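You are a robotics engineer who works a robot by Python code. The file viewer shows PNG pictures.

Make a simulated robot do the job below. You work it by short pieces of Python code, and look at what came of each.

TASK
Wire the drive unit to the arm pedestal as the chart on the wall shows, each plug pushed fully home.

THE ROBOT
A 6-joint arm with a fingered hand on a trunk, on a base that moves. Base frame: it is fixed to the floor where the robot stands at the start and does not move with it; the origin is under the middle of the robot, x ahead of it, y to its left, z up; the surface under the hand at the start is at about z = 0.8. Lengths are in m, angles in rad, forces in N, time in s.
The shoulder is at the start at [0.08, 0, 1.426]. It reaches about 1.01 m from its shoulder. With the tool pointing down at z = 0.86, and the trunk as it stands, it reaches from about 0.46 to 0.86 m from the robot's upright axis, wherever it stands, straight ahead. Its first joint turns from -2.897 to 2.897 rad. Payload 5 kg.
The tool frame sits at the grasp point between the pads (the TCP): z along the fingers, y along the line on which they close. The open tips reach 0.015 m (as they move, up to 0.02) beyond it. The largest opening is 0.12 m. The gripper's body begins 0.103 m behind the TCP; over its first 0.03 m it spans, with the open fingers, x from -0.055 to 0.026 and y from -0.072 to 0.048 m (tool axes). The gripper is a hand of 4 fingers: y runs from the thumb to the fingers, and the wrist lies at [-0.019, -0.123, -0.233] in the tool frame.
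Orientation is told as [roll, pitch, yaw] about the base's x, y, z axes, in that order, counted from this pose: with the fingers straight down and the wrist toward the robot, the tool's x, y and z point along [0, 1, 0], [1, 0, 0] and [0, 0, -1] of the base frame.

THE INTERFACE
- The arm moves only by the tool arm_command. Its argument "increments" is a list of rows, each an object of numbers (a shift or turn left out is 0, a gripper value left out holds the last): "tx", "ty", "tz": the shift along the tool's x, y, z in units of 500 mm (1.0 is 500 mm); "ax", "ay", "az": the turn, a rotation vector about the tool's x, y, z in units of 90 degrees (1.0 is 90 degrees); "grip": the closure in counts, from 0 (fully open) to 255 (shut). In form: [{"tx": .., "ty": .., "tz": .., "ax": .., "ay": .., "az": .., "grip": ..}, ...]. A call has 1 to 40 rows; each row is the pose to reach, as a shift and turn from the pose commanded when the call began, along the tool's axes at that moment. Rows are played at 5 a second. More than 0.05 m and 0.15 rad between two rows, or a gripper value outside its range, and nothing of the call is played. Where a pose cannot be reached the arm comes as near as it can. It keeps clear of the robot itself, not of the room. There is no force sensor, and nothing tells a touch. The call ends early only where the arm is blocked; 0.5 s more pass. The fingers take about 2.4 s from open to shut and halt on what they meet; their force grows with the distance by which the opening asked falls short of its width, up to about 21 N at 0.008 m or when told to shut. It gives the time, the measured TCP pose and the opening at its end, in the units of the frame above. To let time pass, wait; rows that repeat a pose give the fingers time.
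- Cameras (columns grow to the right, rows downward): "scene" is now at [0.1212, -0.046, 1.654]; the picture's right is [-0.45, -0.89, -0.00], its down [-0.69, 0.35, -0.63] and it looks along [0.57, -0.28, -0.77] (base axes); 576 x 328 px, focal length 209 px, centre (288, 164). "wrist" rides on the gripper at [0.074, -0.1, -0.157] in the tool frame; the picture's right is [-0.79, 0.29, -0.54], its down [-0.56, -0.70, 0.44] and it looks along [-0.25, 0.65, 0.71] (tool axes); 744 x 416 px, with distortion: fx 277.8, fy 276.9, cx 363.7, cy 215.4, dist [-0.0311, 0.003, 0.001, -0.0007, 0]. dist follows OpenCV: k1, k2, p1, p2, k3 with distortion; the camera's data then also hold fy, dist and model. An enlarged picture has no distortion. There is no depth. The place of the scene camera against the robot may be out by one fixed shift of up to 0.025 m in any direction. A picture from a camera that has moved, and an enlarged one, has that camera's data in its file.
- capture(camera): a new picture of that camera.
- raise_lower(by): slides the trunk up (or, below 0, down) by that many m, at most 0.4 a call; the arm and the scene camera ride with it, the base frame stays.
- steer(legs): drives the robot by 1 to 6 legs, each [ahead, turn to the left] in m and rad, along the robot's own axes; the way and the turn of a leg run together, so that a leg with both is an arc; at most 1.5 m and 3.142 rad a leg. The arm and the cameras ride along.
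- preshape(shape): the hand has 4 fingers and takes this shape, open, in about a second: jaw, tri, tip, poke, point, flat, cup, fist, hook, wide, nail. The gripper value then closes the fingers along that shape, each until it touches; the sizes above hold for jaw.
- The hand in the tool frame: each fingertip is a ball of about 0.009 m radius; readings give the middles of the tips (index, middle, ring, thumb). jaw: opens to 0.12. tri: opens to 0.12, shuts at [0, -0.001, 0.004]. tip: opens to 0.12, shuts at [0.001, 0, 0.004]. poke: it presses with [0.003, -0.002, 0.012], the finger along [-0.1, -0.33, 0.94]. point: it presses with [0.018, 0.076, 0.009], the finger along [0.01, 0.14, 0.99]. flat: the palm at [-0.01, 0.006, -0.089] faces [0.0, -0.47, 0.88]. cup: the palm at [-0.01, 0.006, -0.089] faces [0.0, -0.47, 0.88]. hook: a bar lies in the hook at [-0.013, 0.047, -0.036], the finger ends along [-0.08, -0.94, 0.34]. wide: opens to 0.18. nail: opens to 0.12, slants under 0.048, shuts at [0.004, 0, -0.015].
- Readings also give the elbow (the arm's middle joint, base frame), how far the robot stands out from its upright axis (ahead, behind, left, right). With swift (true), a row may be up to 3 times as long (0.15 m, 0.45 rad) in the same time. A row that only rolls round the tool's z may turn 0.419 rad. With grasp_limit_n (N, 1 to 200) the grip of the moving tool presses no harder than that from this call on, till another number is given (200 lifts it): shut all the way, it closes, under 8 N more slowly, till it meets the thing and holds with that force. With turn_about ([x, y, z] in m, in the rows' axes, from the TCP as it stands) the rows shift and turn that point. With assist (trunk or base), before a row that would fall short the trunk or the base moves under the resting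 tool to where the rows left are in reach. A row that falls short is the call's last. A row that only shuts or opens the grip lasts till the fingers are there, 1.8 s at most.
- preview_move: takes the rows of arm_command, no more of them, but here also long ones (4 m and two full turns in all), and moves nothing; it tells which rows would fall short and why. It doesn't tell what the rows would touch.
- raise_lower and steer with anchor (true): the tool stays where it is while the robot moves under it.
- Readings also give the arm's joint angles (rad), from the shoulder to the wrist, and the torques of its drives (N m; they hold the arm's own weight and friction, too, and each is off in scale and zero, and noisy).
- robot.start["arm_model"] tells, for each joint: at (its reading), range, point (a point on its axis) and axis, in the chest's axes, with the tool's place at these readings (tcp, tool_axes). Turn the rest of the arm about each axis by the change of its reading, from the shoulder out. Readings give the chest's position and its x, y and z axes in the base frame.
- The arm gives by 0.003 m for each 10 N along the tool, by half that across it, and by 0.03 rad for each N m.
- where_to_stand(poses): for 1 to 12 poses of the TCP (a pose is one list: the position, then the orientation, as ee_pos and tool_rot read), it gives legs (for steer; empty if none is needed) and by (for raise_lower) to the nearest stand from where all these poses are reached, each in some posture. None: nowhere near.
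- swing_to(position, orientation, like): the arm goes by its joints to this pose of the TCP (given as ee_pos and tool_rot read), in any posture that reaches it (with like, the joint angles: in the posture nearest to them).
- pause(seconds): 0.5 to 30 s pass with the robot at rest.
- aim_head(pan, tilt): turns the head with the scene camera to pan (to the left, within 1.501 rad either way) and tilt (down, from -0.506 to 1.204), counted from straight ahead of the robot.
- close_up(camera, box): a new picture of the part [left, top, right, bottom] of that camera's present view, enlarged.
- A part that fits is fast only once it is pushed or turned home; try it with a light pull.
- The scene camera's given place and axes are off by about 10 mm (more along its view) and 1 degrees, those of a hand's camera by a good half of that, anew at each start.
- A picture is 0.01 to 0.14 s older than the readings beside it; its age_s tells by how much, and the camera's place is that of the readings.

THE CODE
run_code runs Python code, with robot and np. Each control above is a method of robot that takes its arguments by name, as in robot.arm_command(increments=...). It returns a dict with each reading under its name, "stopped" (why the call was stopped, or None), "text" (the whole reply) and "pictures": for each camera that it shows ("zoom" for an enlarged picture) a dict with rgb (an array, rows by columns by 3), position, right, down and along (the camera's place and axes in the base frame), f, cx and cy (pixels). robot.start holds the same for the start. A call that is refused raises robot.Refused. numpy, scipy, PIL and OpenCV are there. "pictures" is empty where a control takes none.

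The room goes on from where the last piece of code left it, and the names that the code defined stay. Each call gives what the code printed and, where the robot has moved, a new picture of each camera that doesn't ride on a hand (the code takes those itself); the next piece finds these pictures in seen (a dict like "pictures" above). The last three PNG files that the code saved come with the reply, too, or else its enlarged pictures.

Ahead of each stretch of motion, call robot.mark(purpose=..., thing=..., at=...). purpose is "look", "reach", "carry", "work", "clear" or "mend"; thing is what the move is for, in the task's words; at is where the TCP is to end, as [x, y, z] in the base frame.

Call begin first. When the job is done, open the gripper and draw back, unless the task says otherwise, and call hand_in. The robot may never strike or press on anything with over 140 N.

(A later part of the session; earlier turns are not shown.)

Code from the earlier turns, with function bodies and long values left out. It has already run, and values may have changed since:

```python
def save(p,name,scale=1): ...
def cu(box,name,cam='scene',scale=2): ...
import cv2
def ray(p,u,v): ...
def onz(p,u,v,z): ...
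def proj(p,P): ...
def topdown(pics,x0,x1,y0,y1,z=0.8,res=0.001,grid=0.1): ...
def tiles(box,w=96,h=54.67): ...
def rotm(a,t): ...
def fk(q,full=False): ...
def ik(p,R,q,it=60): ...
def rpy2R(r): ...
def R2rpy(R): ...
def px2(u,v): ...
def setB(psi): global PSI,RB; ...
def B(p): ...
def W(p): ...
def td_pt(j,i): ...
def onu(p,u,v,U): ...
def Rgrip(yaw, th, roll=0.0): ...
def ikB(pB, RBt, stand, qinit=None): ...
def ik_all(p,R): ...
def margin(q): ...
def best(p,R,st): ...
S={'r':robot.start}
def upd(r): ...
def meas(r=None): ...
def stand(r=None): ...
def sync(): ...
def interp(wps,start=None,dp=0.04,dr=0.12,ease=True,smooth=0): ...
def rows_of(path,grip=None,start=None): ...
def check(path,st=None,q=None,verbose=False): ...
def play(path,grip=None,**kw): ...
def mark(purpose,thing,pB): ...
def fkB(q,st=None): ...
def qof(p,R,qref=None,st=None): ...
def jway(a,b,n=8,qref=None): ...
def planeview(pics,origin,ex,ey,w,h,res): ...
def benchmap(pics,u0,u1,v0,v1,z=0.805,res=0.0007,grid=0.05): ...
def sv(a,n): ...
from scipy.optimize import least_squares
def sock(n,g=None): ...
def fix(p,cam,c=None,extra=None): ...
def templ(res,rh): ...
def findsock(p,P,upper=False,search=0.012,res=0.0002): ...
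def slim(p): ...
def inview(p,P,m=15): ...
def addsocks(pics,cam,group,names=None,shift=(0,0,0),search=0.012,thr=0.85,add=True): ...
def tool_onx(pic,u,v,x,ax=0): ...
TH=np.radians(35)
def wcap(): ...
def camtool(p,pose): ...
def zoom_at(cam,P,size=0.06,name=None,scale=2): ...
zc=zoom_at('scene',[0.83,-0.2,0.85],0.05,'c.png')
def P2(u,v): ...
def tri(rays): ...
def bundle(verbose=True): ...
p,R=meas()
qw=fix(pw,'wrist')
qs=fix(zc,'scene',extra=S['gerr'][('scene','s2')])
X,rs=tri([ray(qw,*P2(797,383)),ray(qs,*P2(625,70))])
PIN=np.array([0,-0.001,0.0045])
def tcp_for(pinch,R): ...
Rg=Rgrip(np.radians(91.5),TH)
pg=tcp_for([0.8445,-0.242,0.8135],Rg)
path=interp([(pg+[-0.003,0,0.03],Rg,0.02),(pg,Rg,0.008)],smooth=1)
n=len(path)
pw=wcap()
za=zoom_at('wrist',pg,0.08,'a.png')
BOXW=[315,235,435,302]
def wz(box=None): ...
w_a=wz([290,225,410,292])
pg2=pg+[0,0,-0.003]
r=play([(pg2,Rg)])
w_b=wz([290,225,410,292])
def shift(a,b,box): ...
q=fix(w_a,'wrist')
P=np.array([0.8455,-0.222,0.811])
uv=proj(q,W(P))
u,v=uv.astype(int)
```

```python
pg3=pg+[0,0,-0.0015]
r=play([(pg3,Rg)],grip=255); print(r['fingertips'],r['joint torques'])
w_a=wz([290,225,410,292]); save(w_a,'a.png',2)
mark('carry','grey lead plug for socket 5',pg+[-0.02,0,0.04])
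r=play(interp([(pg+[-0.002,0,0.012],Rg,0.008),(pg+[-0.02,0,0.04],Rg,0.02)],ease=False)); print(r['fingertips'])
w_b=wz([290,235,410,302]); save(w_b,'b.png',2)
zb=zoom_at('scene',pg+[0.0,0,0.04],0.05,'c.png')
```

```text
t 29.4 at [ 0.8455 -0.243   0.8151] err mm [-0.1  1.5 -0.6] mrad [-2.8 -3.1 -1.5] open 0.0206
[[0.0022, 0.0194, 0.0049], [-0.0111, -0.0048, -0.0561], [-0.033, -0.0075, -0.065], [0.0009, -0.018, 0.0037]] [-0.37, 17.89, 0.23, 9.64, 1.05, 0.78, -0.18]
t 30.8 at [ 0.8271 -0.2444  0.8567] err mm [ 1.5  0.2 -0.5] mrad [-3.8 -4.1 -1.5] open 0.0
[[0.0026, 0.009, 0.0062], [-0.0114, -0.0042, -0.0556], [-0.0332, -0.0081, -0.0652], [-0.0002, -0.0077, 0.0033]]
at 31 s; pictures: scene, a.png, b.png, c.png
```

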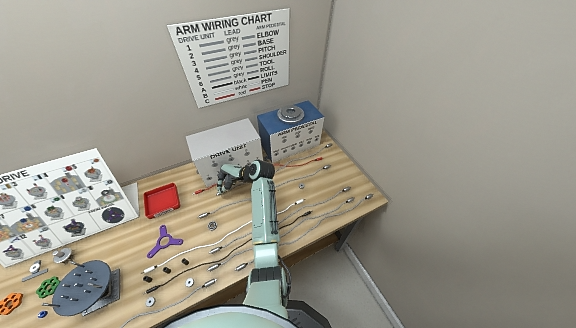

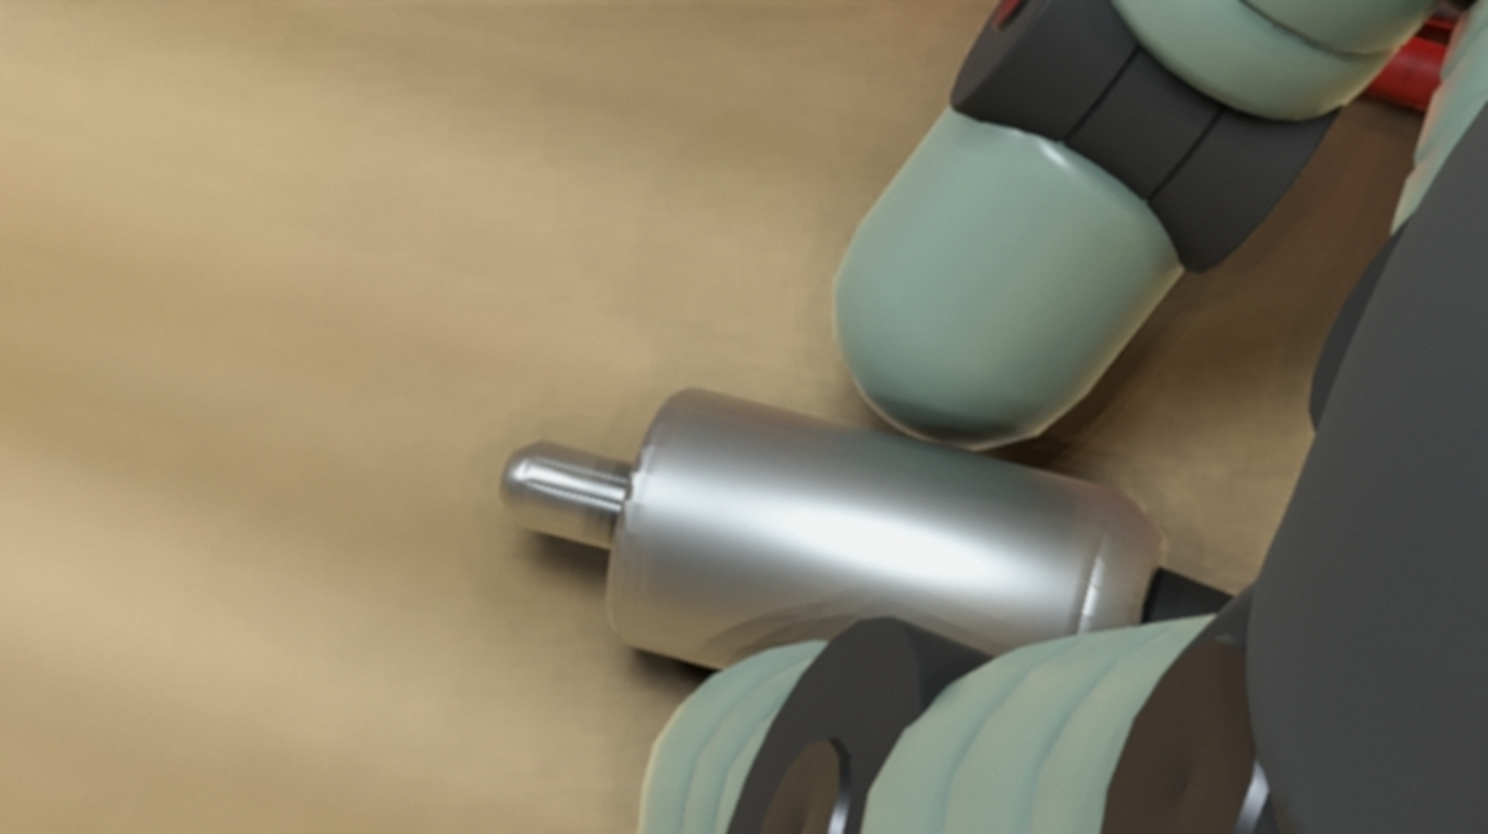

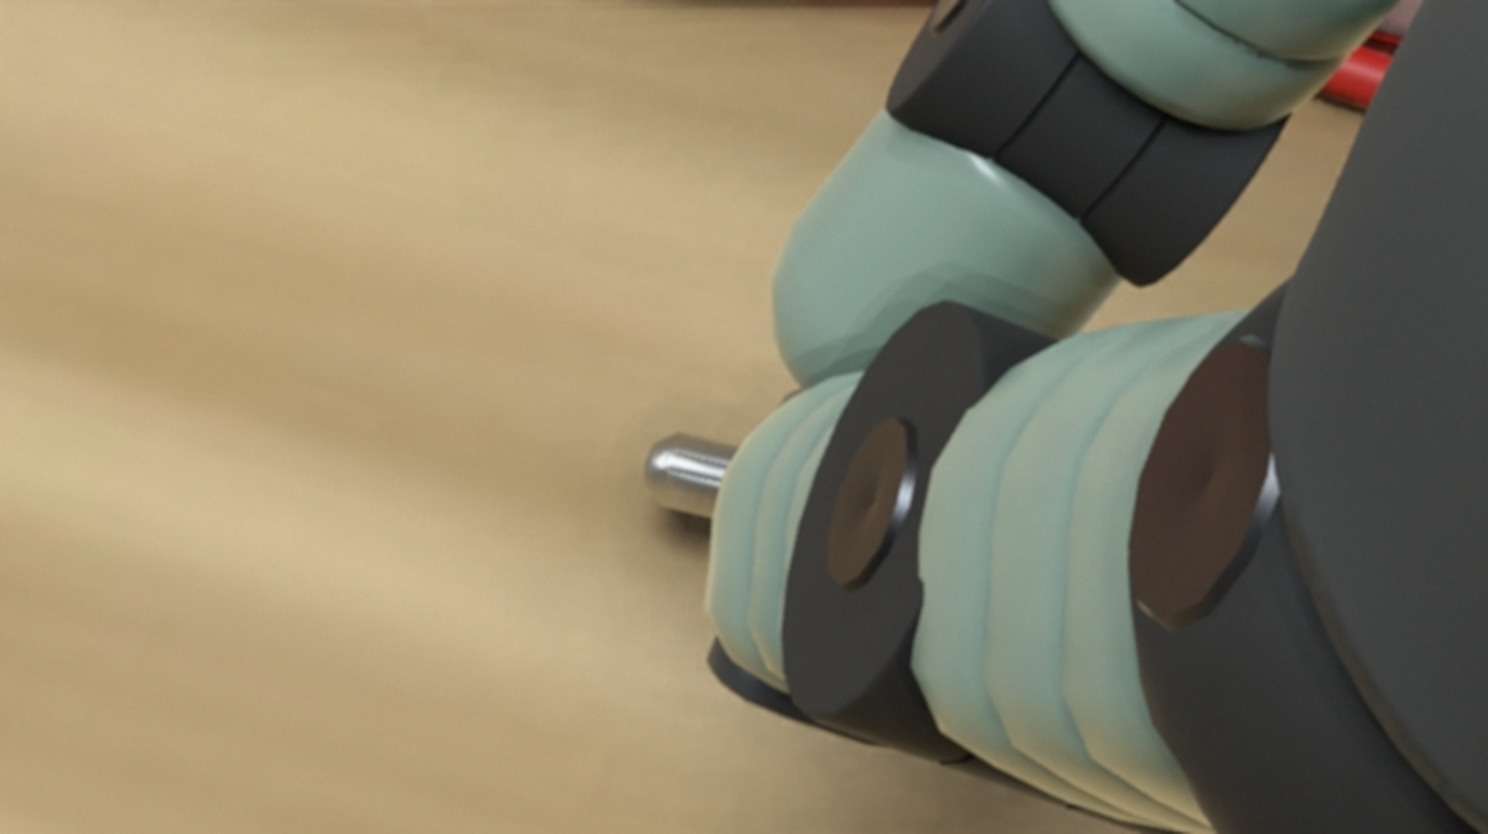

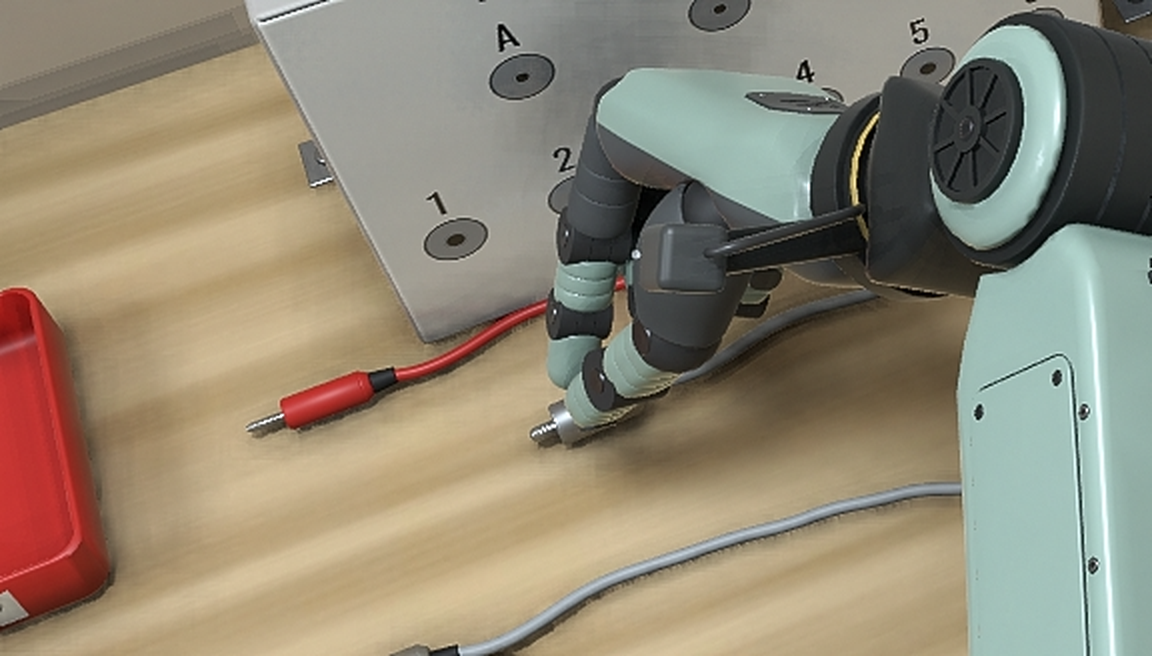

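```python
from scipy.ndimage import map_coordinates, gaussian_filter
from scipy.spatial import ConvexHull
# profile: s measured backwards from the body's front face (pin has s<0)
PROF={'g':[[(-9,1.3),(-7.6,2.5),(0,2.5)],[(0,7.4),(0.7,8),(27,8),(30,6)],[(30,4),(39.5,3)]],
      't':[[(-13,0.8),(-11.8,1.75),(0,1.75)],[(0,5.4),(0.7,6),(27,6),(30,4.3)],[(30,3.5),(39,2.7)]]}
def basis(a):
    a=a/np.linalg.norm(a); e1=np.cross(a,[0,0,1.]) if abs(a[2])<0.9 else np.cross(a,[1.,0,0]); e1/=np.linalg.norm(e1); return a,e1,np.cross(a,e1)
def contour(q,F,a,prof,step=4.0):
    """outline points: (s,r,phi), uv, normal"""
    a,e1,e2=basis(a); ph=np.linspace(0,2*np.pi,96,endpoint=False); hulls=[]
    for part in prof:
        M=np.array([(s*1e-3,r*1e-3,t) for s,r in part for t in ph]); L=np.c_[-M[:,0],M[:,1]*np.cos(M[:,2]),M[:,1]*np.sin(M[:,2])]
        uv=proj(q,W(F+L@np.array([a,e1,e2]))); h=ConvexHull(uv); hulls.append((L[h.vertices],uv[h.vertices]))
    out=[]
    for k,(L,uv) in enumerate(hulls):
        uv2=np.roll(uv,-1,0); L2=np.roll(L,-1,0); ln=np.linalg.norm(uv2-uv,axis=1); c=np.r_[0,np.cumsum(ln)]
        for t in np.arange(0,c[-1],step):
            i=np.searchsorted(c,t,'right')-1; f=(t-c[i])/ln[i]; p=uv[i]*(1-f)+uv2[i]*f; d=(uv2[i]-uv[i])/ln[i]; n=np.array([d[1],-d[0]])
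            if any(cv2.pointPolygonTest(hulls[m][1].astype(np.float32),(float(p[0]),float(p[1])),True)>-1.5 for m in range(len(hulls)) if m!=k): continue
            out.append(np.r_[L[i]*(1-f)+L2[i]*f,p,n,k])
    return np.array(out)
def edges(q,C,rad,mask=None):
    if '_lab' not in q:
        lab=cv2.cvtColor(q['rgb'].astype(np.uint8),cv2.COLOR_RGB2LAB).astype(np.float32); lab[...,1:]*=2.0; q['_lab']=cv2.GaussianBlur(lab,(0,0),0.7)
    t=np.arange(-rad,rad+0.01,0.5); n=C[:,5:7]; tn=np.c_[-n[:,1],n[:,0]]; prof=0
    for o in (-1.5,0,1.5):
        P=C[:,None,3:5]+t[None,:,None]*n[:,None,:]+o*tn[:,None,:]
        prof=prof+cv2.remap(q['_lab'],P[...,0].astype(np.float32),P[...,1].astype(np.float32),cv2.INTER_LINEAR,borderMode=cv2.BORDER_REPLICATE)/3
    g=np.linalg.norm(np.gradient(prof,axis=1),axis=2)*2
    sc=np.sqrt(g)*np.exp(-0.5*(t/(rad*0.8))**2)[None]; k=np.clip(np.argmax(sc,1),1,len(t)-2); i=np.arange(len(C))
    den=g[i,k-1]-2*g[i,k]+g[i,k+1]; off=np.clip(0.5*(g[i,k-1]-g[i,k+1])/np.where(np.abs(den)<1e-6,-1e-6,den),-1,1)
    d=t[k]+0.5*off; h,w=q['rgb'].shape[:2]; ok=(g[i,k]>2.0)&(C[:,3]>3)&(C[:,3]<w-4)&(C[:,4]>3)&(C[:,4]<h-4)
    if mask is not None: ok&=~mask[np.clip(C[:,4].astype(int),0,h-1),np.clip(C[:,3].astype(int),0,w-1)]
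    return d,ok
def dirof(yaw,pit): return np.array([np.cos(yaw)*np.cos(pit),np.sin(yaw)*np.cos(pit),np.sin(pit)])
def fitplug(qs,x0,kind,sig=(.01,.01,.01,.3,.3),masks=None,rads=(1.6,1.0,0.6,0.4,0.3,0.3),parts=(0,1,2),prior=None):
    """x = face centre (bench) + yaw,pitch; rads in mm"""
    x=np.array(x0,float); x0=x.copy(); prof=PROF[kind] if isinstance(kind,str) else kind; masks=masks or [None]*len(qs)
    for rad in rads:
        D=[]
        for q,m in zip(qs,masks):
            ppm=q['f']/((W(x[:3])-q['position'])@q['along'])*1e-3
            C=contour(q,x[:3],dirof(*x[3:]),prof,step=max(1.5,0.5*ppm)); C=C[np.isin(C[:,7],parts)]; d,ok=edges(q,C,max(2.0,rad*ppm),m); D.append((q,C[ok],C[ok,3:5]+d[ok,None]*C[ok,5:7]))
        def res(x):
            Bs=np.array(basis(dirof(*x[3:]))); o=[((proj(q,W(x[:3]+C[:,:3]@Bs))-T)*C[:,5:7]).sum(1)/1.0 for q,C,T in D]
            return np.concatenate(o+[(x-x0)/np.array(sig)]+([prior(x)] if prior else []))
        npri=5+(len(prior(x)) if prior else 0)
        def rres(x):
            r=res(x); e=r[:-npri]; fs=max(0.7,rad*2); r[:-npri]=np.sign(e)*fs*np.sqrt(np.log1p((e/fs)**2))*0.5; return r
        s=least_squares(rres,x,x_scale=[1e-3]*3+[.03,.03]); x=s.x
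    e=res(x)[:-npri]; return x,dict(n=len(e),inl=float((np.abs(e)<1).mean()),D=D)
def overlay(q,x,kind,scale=2,extra=(),crop=None):
    im=cv2.resize(q['rgb'].astype(np.uint8),None,fx=scale,fy=scale,interpolation=cv2.INTER_CUBIC)
    if x is not None:
        for c in contour(q,x[:3],dirof(*x[3:]),PROF[kind] if isinstance(kind,str) else kind,step=7/scale): cv2.circle(im,(int((c[3]+.5)*scale),int((c[4]+.5)*scale)),1,(255,0,255),-1)
    for P in extra:
        uv=(proj(q,W(P))+.5)*scale; cv2.drawMarker(im,(int(uv[0]),int(uv[1])),(0,255,0),cv2.MARKER_CROSS,11,1)
    if crop is not None:
        P,w,h=crop; uv=(proj(q,W(P))+.5)*scale; x0=int(np.clip(uv[0]-w/2,0,max(0,im.shape[1]-w))); y0=int(np.clip(uv[1]-h/2,0,max(0,im.shape[0]-h))); im=im[y0:y0+h,x0:x0+w]
    return im
def hcat(ims):
    H=max(i.shape[0] for i in ims); return np.hstack([np.pad(i,((0,H-i.shape[0]),(0,4),(0,0))) for i in ims])
q=fix(za,'wrist')
x,info=fitplug([q],[0.8455,-0.2255,0.811,np.radians(91.5),0],'g',sig=(.01,.01,.0003,.3,.01)); print(x[:3].round(4),np.degrees(x[3:]).round(1),info['n'],info['inl'])
sv(overlay(q,x,'g',3,crop=(x[:3]+[0,-0.012,0],900,600)),'a.png')
q=fix(zb,'scene'); x,info=fitplug([q],[0.8435,-0.2255,0.811,np.radians(91.5),0],'g',sig=(.01,.01,.0003,.03,.01),parts=(0,)); print(x[:3].round(4),np.degrees(x[3:]).round(1),info['n'],info['inl'])
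q2=fix(w_b,'wrist'); print(B(onz(q2,*P2(645,470),0.811)))
sv(overlay(q,x,'g',5,crop=(x[:3]+[0,-0.012,0],700,500)),'b.png')
```

```text
[ 0.8462 -0.2239  0.811 ] [92.  0.] 204 0.9166666666666666
[ 0.8429 -0.2244  0.811 ] [91.5 -0. ] 18 0.6666666666666666
[ 0.84202541 -0.21591022  0.811     ]
at 31 s; pictures: a.png, b.png
```

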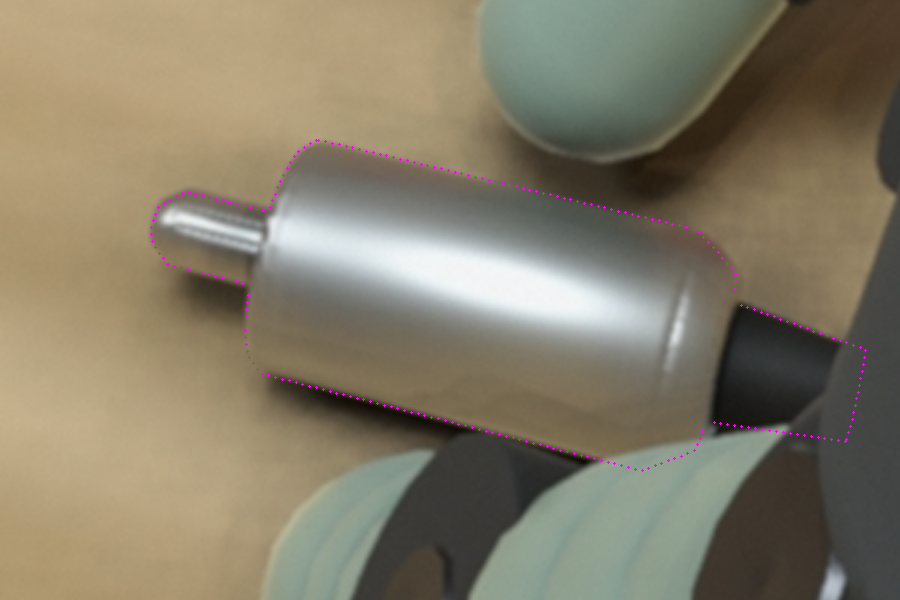

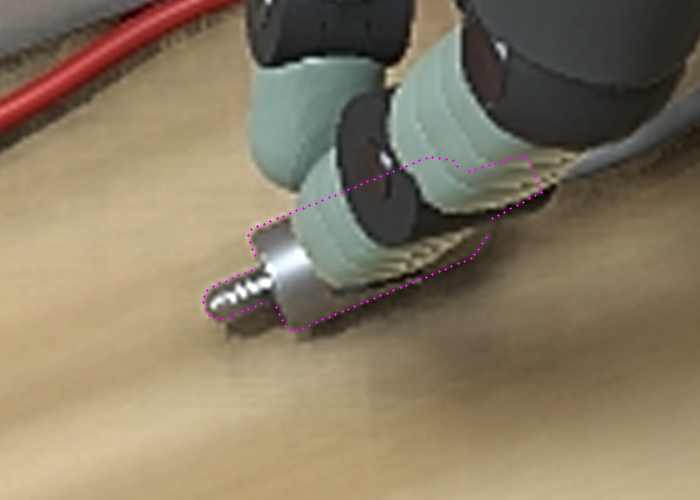

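```python
def grip(g,n=1,**kw):
    r=upd(robot.arm_command(increments=[{'grip':float(g)}]*n,**kw)); print('t %.1f open'%r['t'],r['opening'],r['fingertips'][0],r['fingertips'][3],r['stopped']); return r
pg=tcp_for([0.8432,-0.2415,0.8122],Rg)
mark('mend','grey lead plug for socket 5',pg)
path=interp([(pg+[-0.003,0,0.028],Rg,0.007),(pg,Rg,0.007)],smooth=1)
r=play(path,grip=198); print(r['fingertips'],r['joint torques'])
w_a=wz([290,235,410,302])
q=fix(w_a,'wrist'); x,info=fitplug([q],[0.8428,-0.2245,0.811,np.radians(91.5),0],'g',sig=(.01,.01,.0003,.3,.01)); print(x[:3].round(4),np.degrees(x[3:]).round(1),info['n'],info['inl'])
if r['opening']>0.024 and abs(x[0]-0.843)<0.003:
    r=grip(255); print(r['joint torques'])
w_b=wz([290,235,410,302]); sv(hcat([w_a['rgb'],w_b['rgb']]),'a.png')
```

```text
t 33.0 at [ 0.8458 -0.2434  0.8153] err mm [ 1.6  0.6 -0.6] mrad [-0.8 -1.  -0.5] open 0.0255
[[0.0011, 0.0217, 0.006], [-0.0111, -0.0042, -0.0549], [-0.0326, -0.0083, -0.0653], [0.0011, -0.0242, 0.0044]] [-0.21, 17.51, 0.16, 9.93, 0.95, 0.54, -0.16]
[ 0.8438 -0.2256  0.8109] [92.9  0.1] 194 0.6701030927835051
t 34.5 open 0.0079 [0.0031, 0.0101, 0.0045] [-0.0016, -0.0134, 0.0027] None
[0.78, 16.44, 0.27, 7.78, 0.16, 0.35, -0.34]
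at 35 s; pictures: scene, a.png
```

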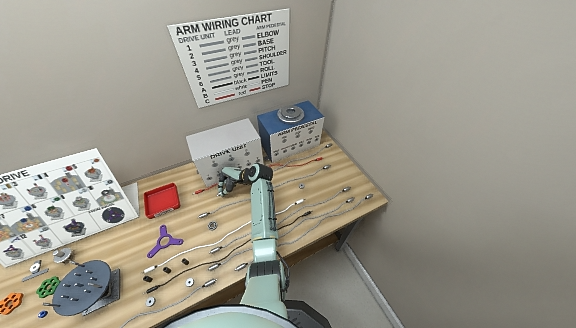

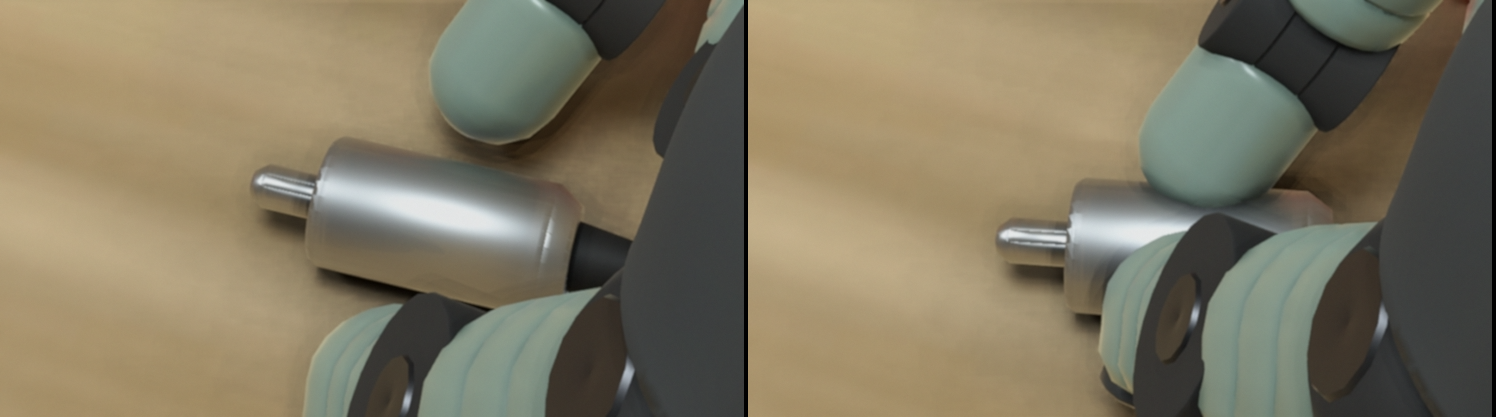

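```python
print(r['text']); p,R=meas(); print(p,S['cmd'][0])
q=fix(w_b,'wrist'); x,info=fitplug([q],[0.840,-0.2245,0.811,np.radians(100),0],'g',sig=(.01,.01,.01,.3,.1),rads=(2.5,1.6,1,.6,.4,.3)); print(x[:3].round(4),np.degrees(x[3:]).round(1),info['n'],info['inl'])
ft=np.array(r['fingertips']); tips=[p+R@ft[0],p+R@ft[3]]; print(np.round(tips,4))
zb=zoom_at('scene',pg,0.05); qs=fix(zb,'scene')
sv(overlay(q,x,'g',2,extra=tips),'a.png'); sv(overlay(qs,x,'g',6,extra=tips,crop=(pg,900,700)),'b.png')
```

```text
t: 34.5
ee_pos: [0.7389, -0.4794, 0.818]
tool_rot: [0.611, -0.004, -0.273]
opening: 0.0079
shape: tip
fingertips: [[0.0031, 0.0101, 0.0045], [-0.0107, -0.0035, -0.0631], [-0.0334, -0.008, -0.0713], [-0.0016, -0.0134, 0.0027]]
joint angles: [0.349, 0.325, 0.0, 1.4, 0.74, -1.271, -0.216]
joint torques: [0.78, 16.44, 0.27, 7.78, 0.16, 0.35, -0.34]
elbow: [0.3021, -0.3857, 0.9822]
joints allow a turn about the tool's z of: [2.443, -1.047]
trunk travel left (down, up): [-0.635, 0.205]
robot x, y, heading: [0.0909, -0.2633, -0.29]
stands out: [0.731, 0.296, 0.338, 0.338]
chest position: [0.093, -0.2646, 1.3567]
chest axes: [[0.9583, -0.2858, 0.0005], [0.2858, 0.9583, -0.0003], [-0.0004, 0.0004, 1.0]]
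head pan, tilt: [-0.464, 0.883]
[ 0.84677658 -0.24241905  0.818     ] [ 0.84426722 -0.24405403  0.81588618]
[ 0.8465 -0.2226  0.7979] [108.5   3.2] 149 0.6711409395973155
[[ 0.8568 -0.2371  0.8161]
 [ 0.8334 -0.2425  0.8148]]
at 35 s; pictures: a.png, b.png
```

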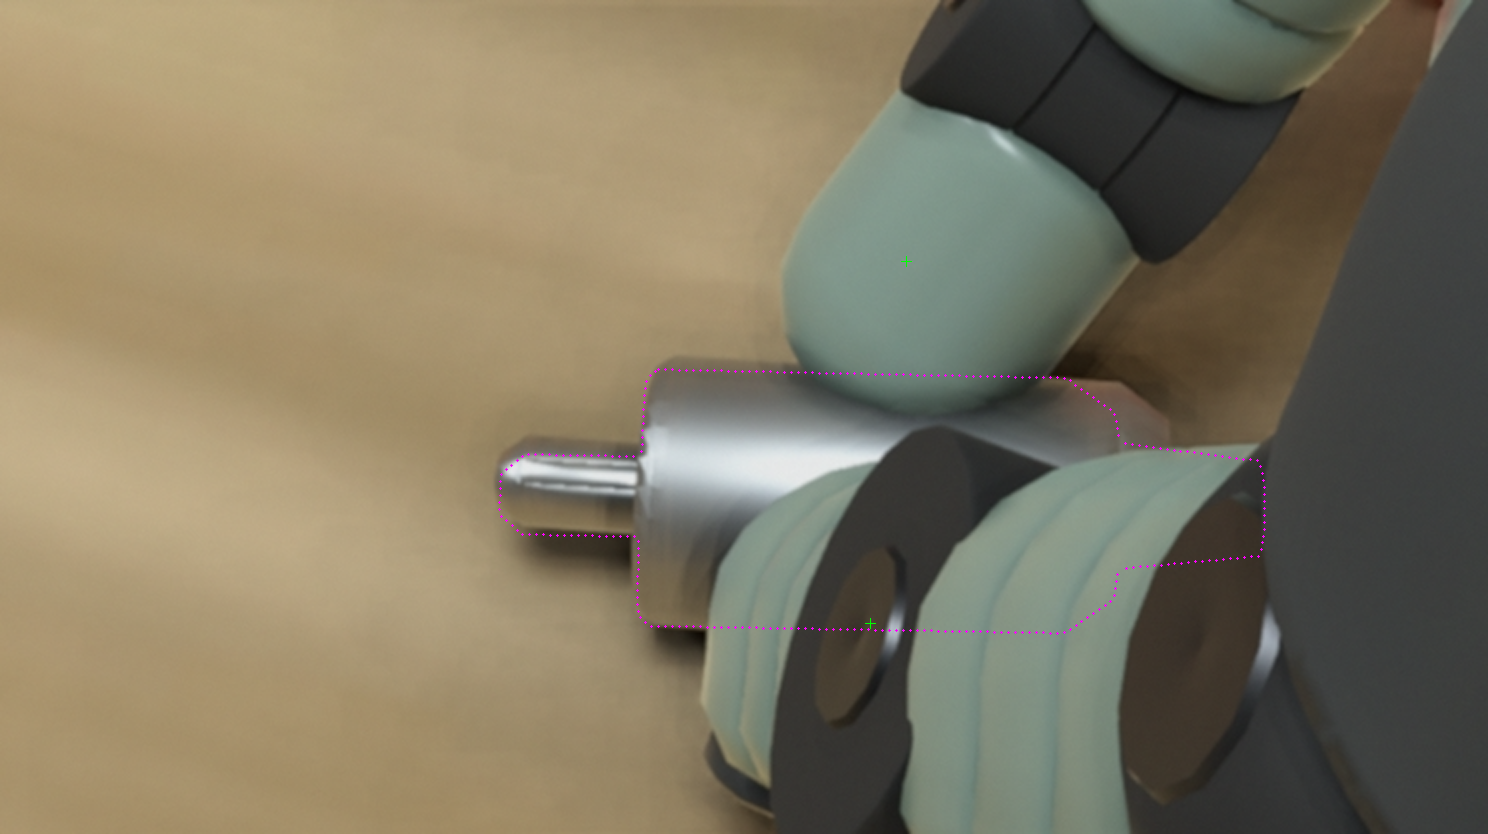

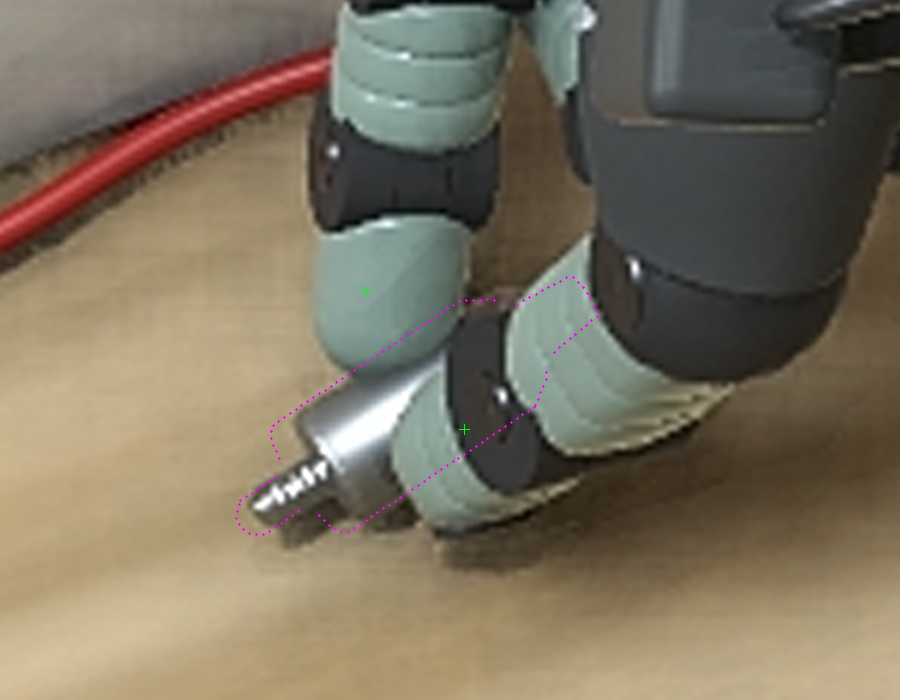

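```python
def greenmask(q,dil=4):
    im=q['rgb'].astype(int); m=((im[...,1]-im[...,0])>4).astype(np.uint8)
    m=cv2.morphologyEx(m,cv2.MORPH_OPEN,np.ones((7,7),np.uint8)); return cv2.dilate(m,np.ones((2*dil+1,2*dil+1),np.uint8))>0
ims=[]
for nm,pic,x0 in (('za',za,[0.8462,-0.2239,0.811,np.radians(92),0]),('w_a',w_a,[0.8438,-0.2256,0.811,np.radians(93),0]),('w_b',w_b,[0.8405,-0.2235,0.811,np.radians(104),0])):
    q=fix(pic,'wrist'); m=greenmask(q)
    if nm=='w_b': m[215:,350:]=True
    if nm=='w_a': m[285:,380:]=True; m[:,625:]=True
    if nm=='za': m[250:,320:]=True; m[:,450:]=True
    x,info=fitplug([q],x0,'g',sig=(.01,.01,.01,.3,.03),masks=[m],rads=(1,.6,.4,.3,.3,.3)); print(nm,x[:3].round(4),np.degrees(x[3:]).round(1),info['n'],info['inl'],B(q['position']).round(4))
    ims.append(overlay(q,x,'g',2,crop=(x[:3]+[0,-0.012,0],740,560)))
sv(hcat(ims[1:]),'a.png')
```

```text
za [ 0.8464 -0.2238  0.8106] [91.9 -0.3] 143 0.916083916083916 [ 0.7416 -0.2753  0.9885]
w_a [ 0.8446 -0.2255  0.8092] [92.7 -0.8] 136 0.7941176470588235 [ 0.7405 -0.2763  0.9871]
w_b [ 0.8327 -0.2284  0.8255] [98.8  0.1] 38 0.8421052631578947 [ 0.7406 -0.2752  0.9889]
at 35 s; pictures: a.png
```

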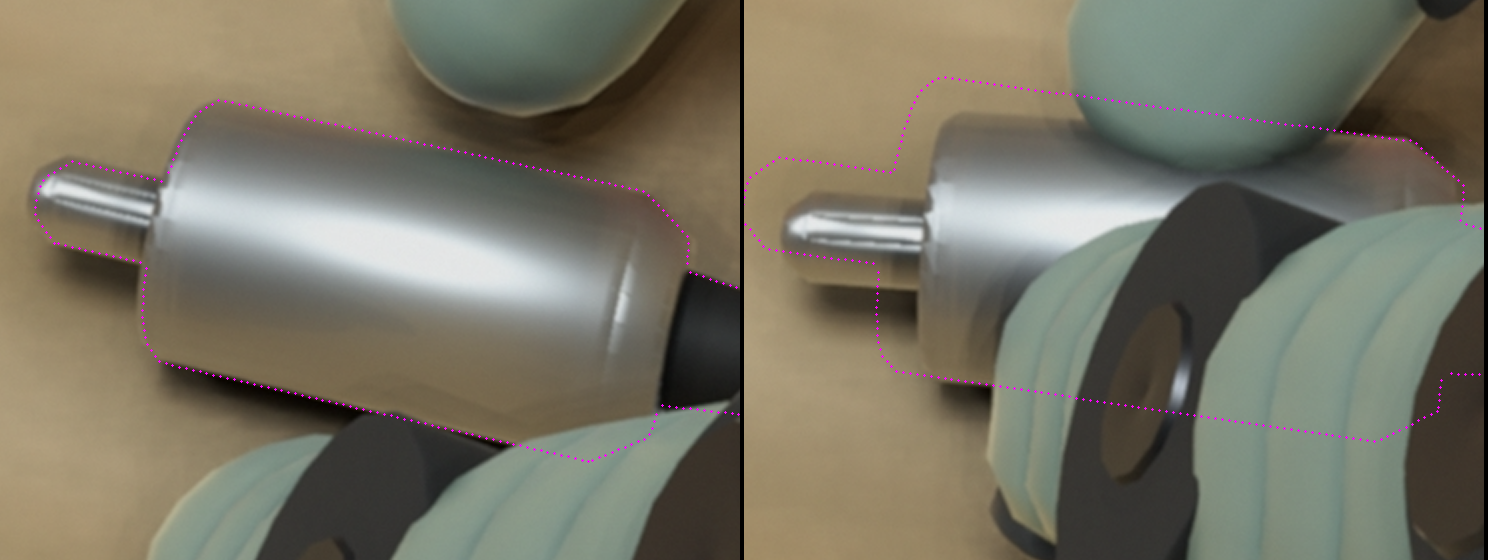

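```python
mark('carry','grey lead plug for socket 5',pg+[0,0,0.012])
r=play([(pg+[0,0,0.004*k],Rg) for k in (1,2,3)]); print(r['fingertips'],r['joint torques'])
w_c=wz([290,235,410,302]); save(w_c,'a.png',2)
zb=zoom_at('scene',pg,0.05); qs=fix(zb,'scene'); sv(overlay(qs,None,'g',5,crop=(pg,700,500)),'b.png')
```

```text
t 35.6 at [ 0.8454 -0.2419  0.8272] err mm [ 1.1  2.1 -0.7] mrad [-0.8 -3.  -3.5] open 0.0
[[0.0029, 0.0086, 0.0048], [-0.0113, -0.0041, -0.0565], [-0.0321, -0.0078, -0.065], [0.0001, -0.0099, 0.0028]] [-0.05, 19.17, 0.28, 9.6, 1.22, 0.68, -0.09]
at 36 s; pictures: scene, a.png, b.png
```

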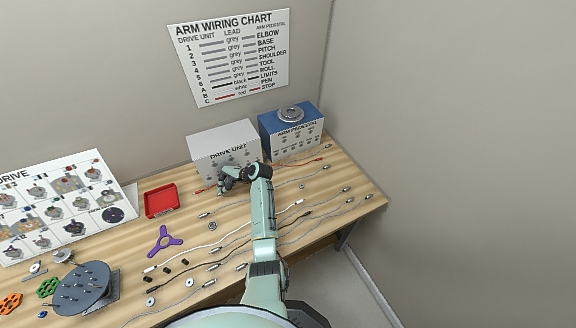

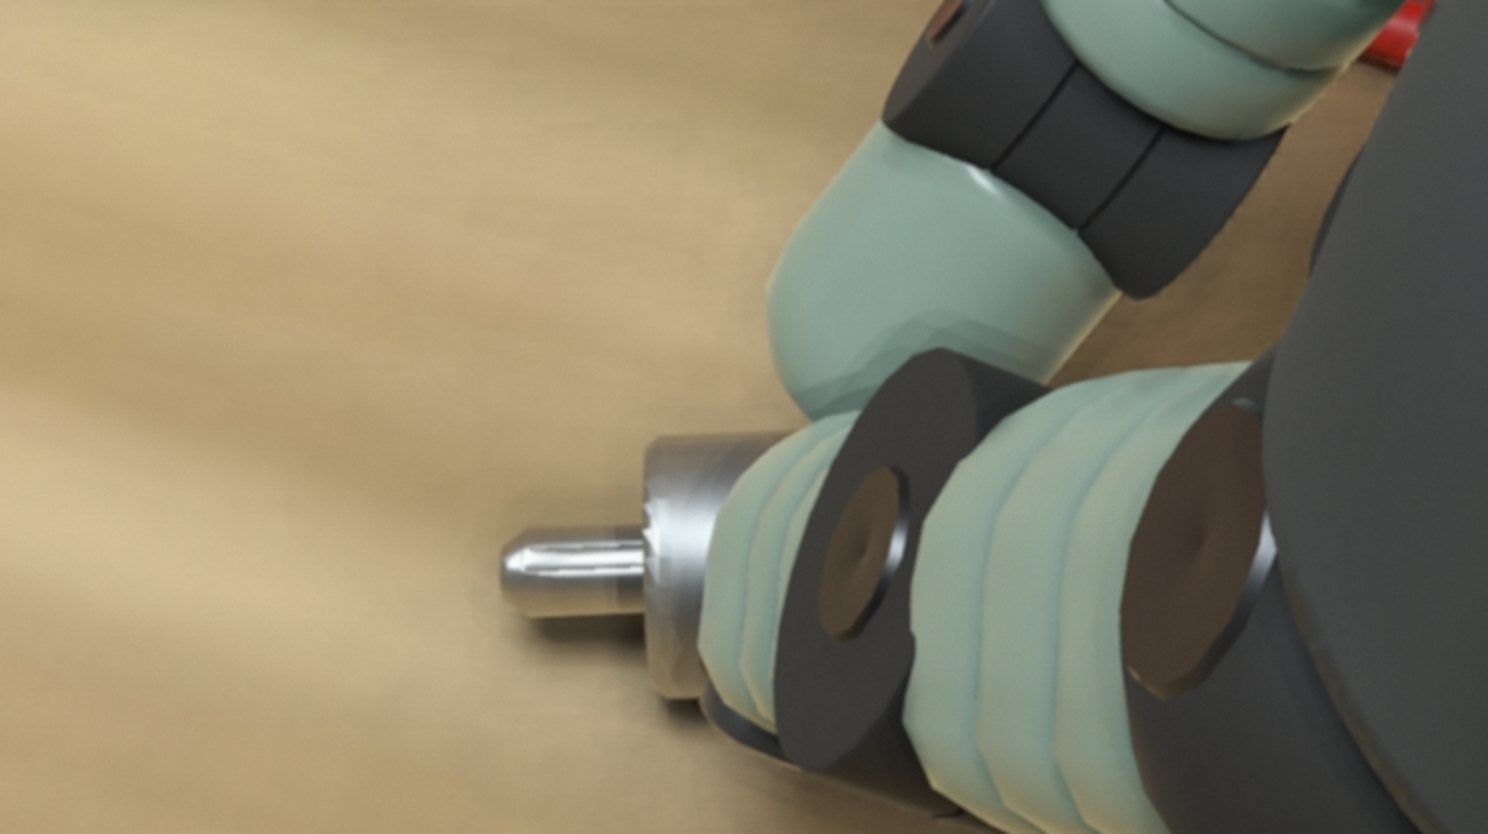

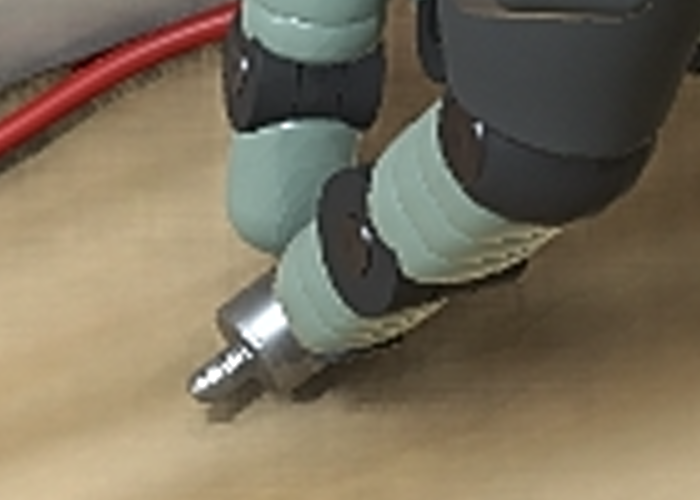

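```python
hov=np.array([0.805,-0.243,0.868])
mark('mend','grey lead plug for socket 5',hov)
r=play(interp([(hov,Rg,0.02)]))
r=upd(robot.preshape(shape='nail')); print(r['opening'],r['fingertips'])
r=grip(198); print(r['fingertips'])
p,R=meas()
za=zoom_at('wrist',p+R@np.array([0,0,-0.02]),0.085,'a.png'); zb=zoom_at('scene',p+[0,-0.02,0.02],0.05); sv(overlay(fix(zb,'scene'),None,'g',4,crop=(p+[0,-0.02,0.02],1000,800)),'b.png')
```

```text
t 36.7 at [ 0.806  -0.2421  0.8683] err mm [1.  0.9 0.3] mrad [-2.8 -4.1 -4.5] open 0.0
0.1074 [[-0.0009, 0.0677, 0.0037], [-0.0114, -0.005, -0.058], [-0.0319, -0.0082, -0.0671], [-0.0006, -0.0642, 0.0045]]
t 40.4 open 0.027 [0.0038, 0.023, -0.0146] [0.0017, -0.0232, -0.0169] None
[[0.0038, 0.023, -0.0146], [-0.0114, -0.0042, -0.0551], [-0.0334, -0.0081, -0.0653], [0.0017, -0.0232, -0.0169]]
at 40 s; pictures: scene, a.png, b.png
```

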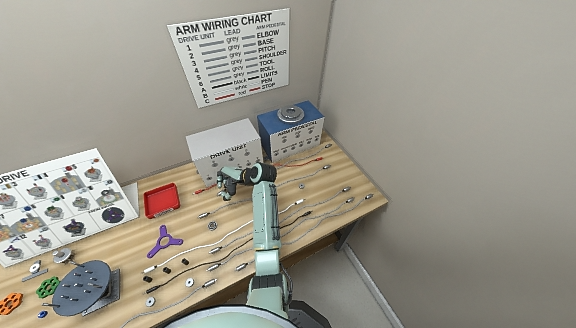

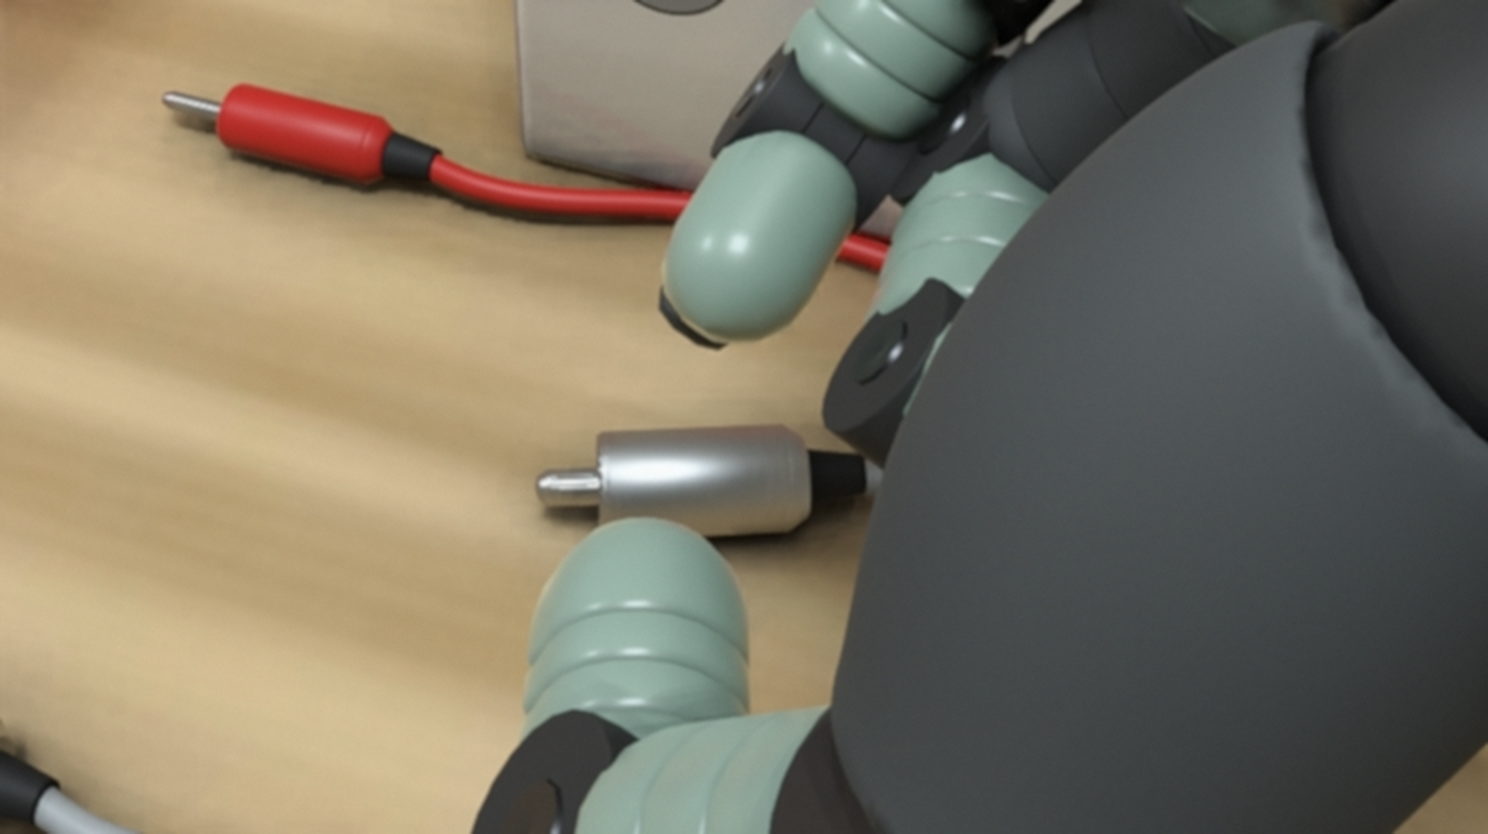

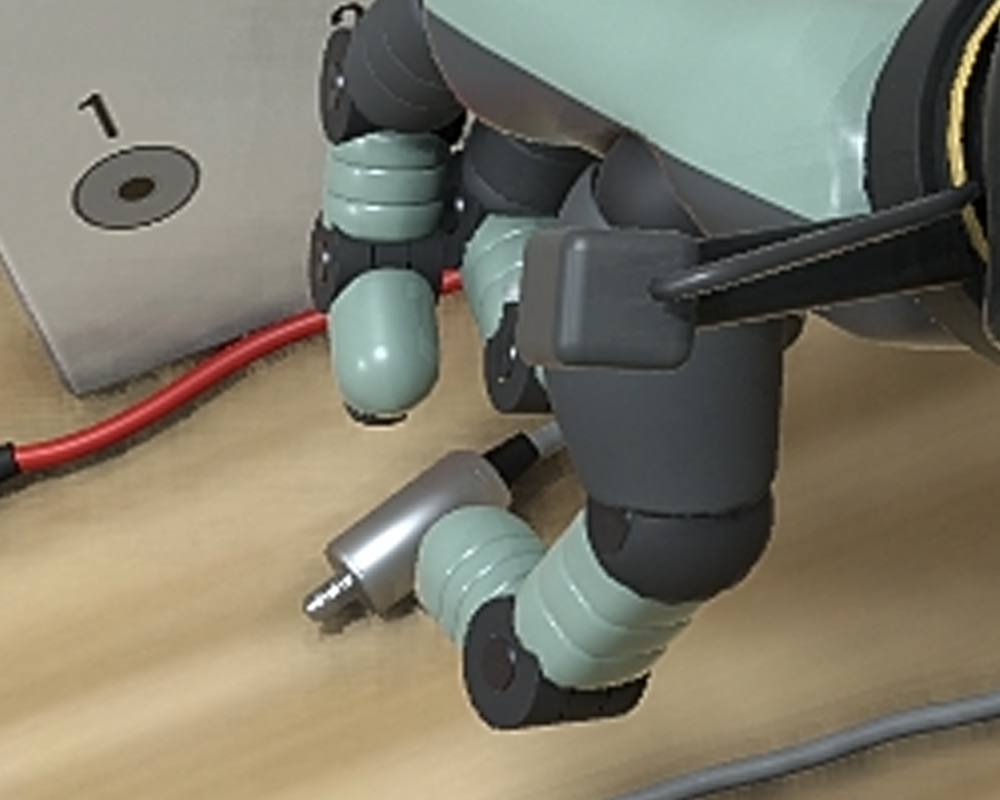

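```python
p,R=meas(); q=fix(za,'wrist'); pw=fix(wcap(),'wrist')
print('itip',tool_onx(q,*P2(735,268),0.0038).round(4))
print('iDIP',tool_onx(q,*P2(755,95),0.016).round(4),'mDIP',tool_onx(q,*P2(882,352),-0.001).round(4),'mPIP',tool_onx(q,*P2(952,128),-0.001).round(4),'tIP',tool_onx(q,*P2(530,815),0.014).round(4),'ttip',tool_onx(q,*P2(638,620),0.0017).round(4))
print('nail',tool_onx(q,*P2(660,300),0.009).round(4),tool_onx(q,*P2(722,347),-0.001).round(4))
zf=zoom_at('wrist',p+R@np.array([0,0.045,-0.035]),0.07,'a.png')
m=greenmask(q); m[:,432:]=True
x,info=fitplug([q],[0.8375,-0.2245,0.811,np.radians(109),0],'g',sig=(.01,.01,.0002,.3,.01),masks=[m],rads=(3,2,1,.6,.4,.3)); print(x[:3].round(4),np.degrees(x[3:]).round(1),info['n'],info['inl'])
sv(overlay(q,x,'g',2,crop=(x[:3]+[0,-0.012,0],600,300)),'b.png')
```

```text
itip [ 0.0038  0.0199 -0.0157]
iDIP [ 0.016   0.0268 -0.0324] mDIP [-0.001  -0.001  -0.0415] mPIP [-0.001   0.0277 -0.0444] tIP [ 0.014 -0.053 -0.032] ttip [ 0.0017 -0.0239 -0.0151]
nail [ 0.009   0.0139 -0.0109] [-0.001   0.0149 -0.009 ]
[ 0.8384 -0.2272  0.811 ] [1.116e+02 1.000e-01] 175 0.9028571428571428
at 40 s; pictures: a.png, b.png
```

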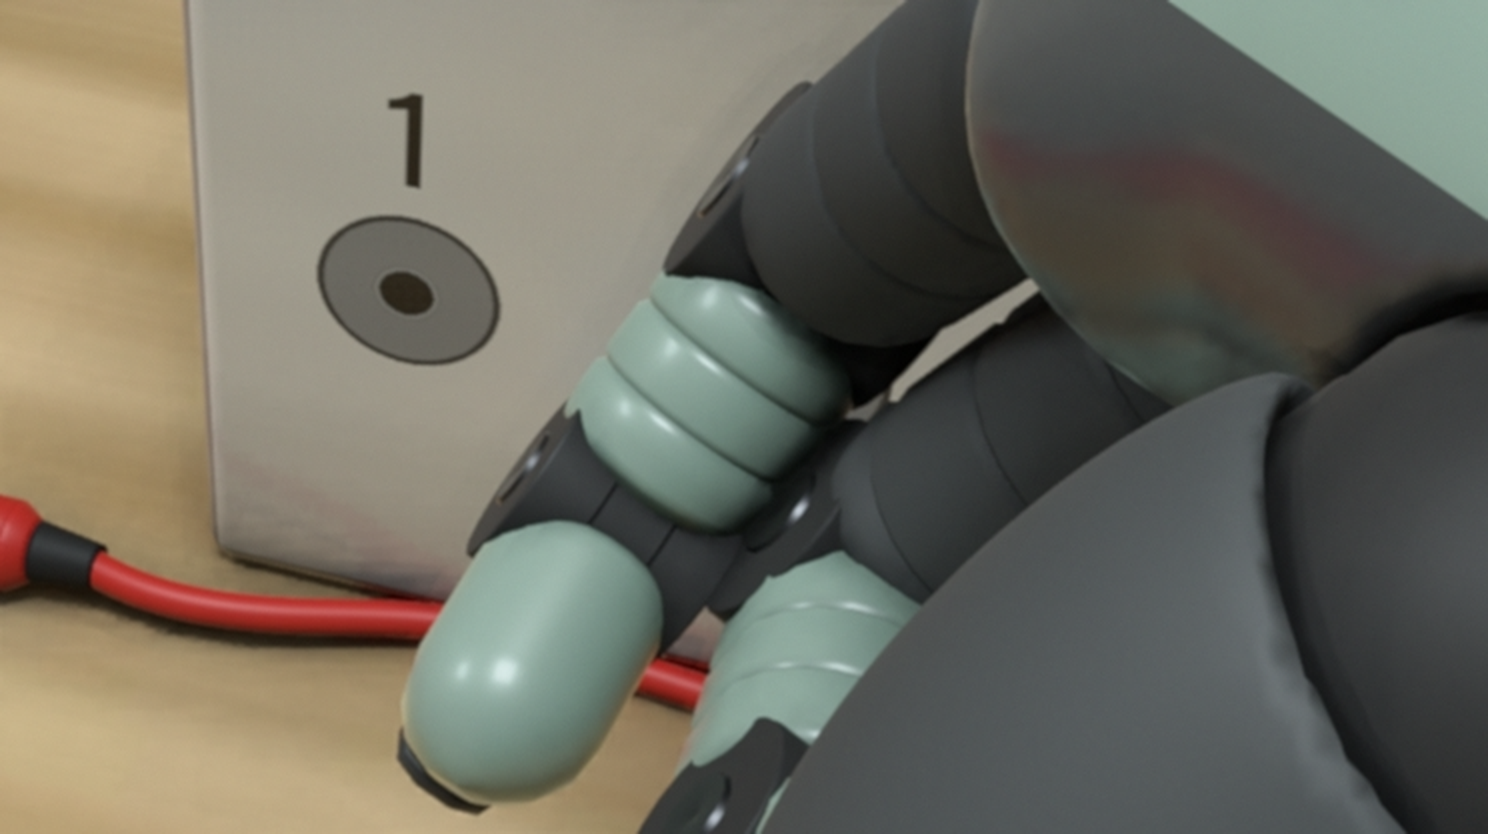

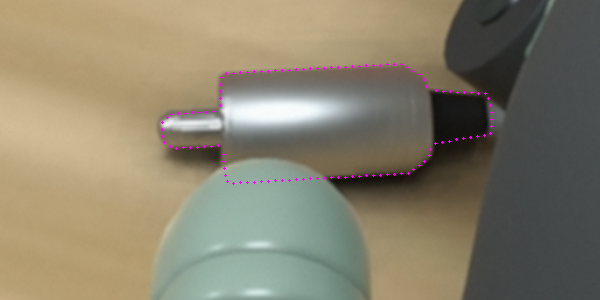

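```python
print(addsocks([zf],'wrist','w3',names=['1'],search=0.006,thr=0.8))
TH=np.radians(25); PIN=np.array([0.003,0,-0.0157])
Rg=Rgrip(np.radians(96),TH); pg=tcp_for([0.8425,-0.243,0.8095],Rg)
mark('mend','grey lead plug for socket 5',pg)
path=interp([(pg+[-0.002,0,0.028],Rg,0.02),(pg+[0,0,0.006],Rg,0.008),(pg,Rg,0.003)],smooth=1); check(path)
r=play(path); print(r['fingertips'],r['joint torques'])
BOXW=[295,225,415,292]
w_a=wz()
r=grip(255,grasp_limit_n=5); print(r['joint torques'],meas()[0]-S['cmd'][0])
w_b=wz(); sv(hcat([w_a['rgb'],w_b['rgb']]),'a.png')
```

```text
{'1': (0.98, [-0.8, 1.0])}
rows 10 min margin 0.59 max joint step 0.05 end q [ 0.29  0.32  1.41  0.61 -1.26 -0.29]
t 42.6 at [ 0.8387 -0.2385  0.7946] err mm [-3.4  0.6  0.6] mrad [ -0.9 -32.3   1.9] open 0.0256
[[0.0038, 0.023, -0.0146], [-0.0114, -0.0042, -0.0551], [-0.0334, -0.0081, -0.0653], [0.0023, -0.0228, -0.0169]] [-0.42, 23.19, 0.44, 9.9, 0.36, 3.24, 0.33]
t 43.5 open 0.0149 [0.0051, 0.0137, -0.0149] [0.0044, -0.019, -0.0169] None
[-0.64, 17.82, 0.16, 9.61, 0.65, 0.83, -0.08] [0.00098742 0.00057479 0.00019689]
at 43 s; pictures: scene, a.png
```

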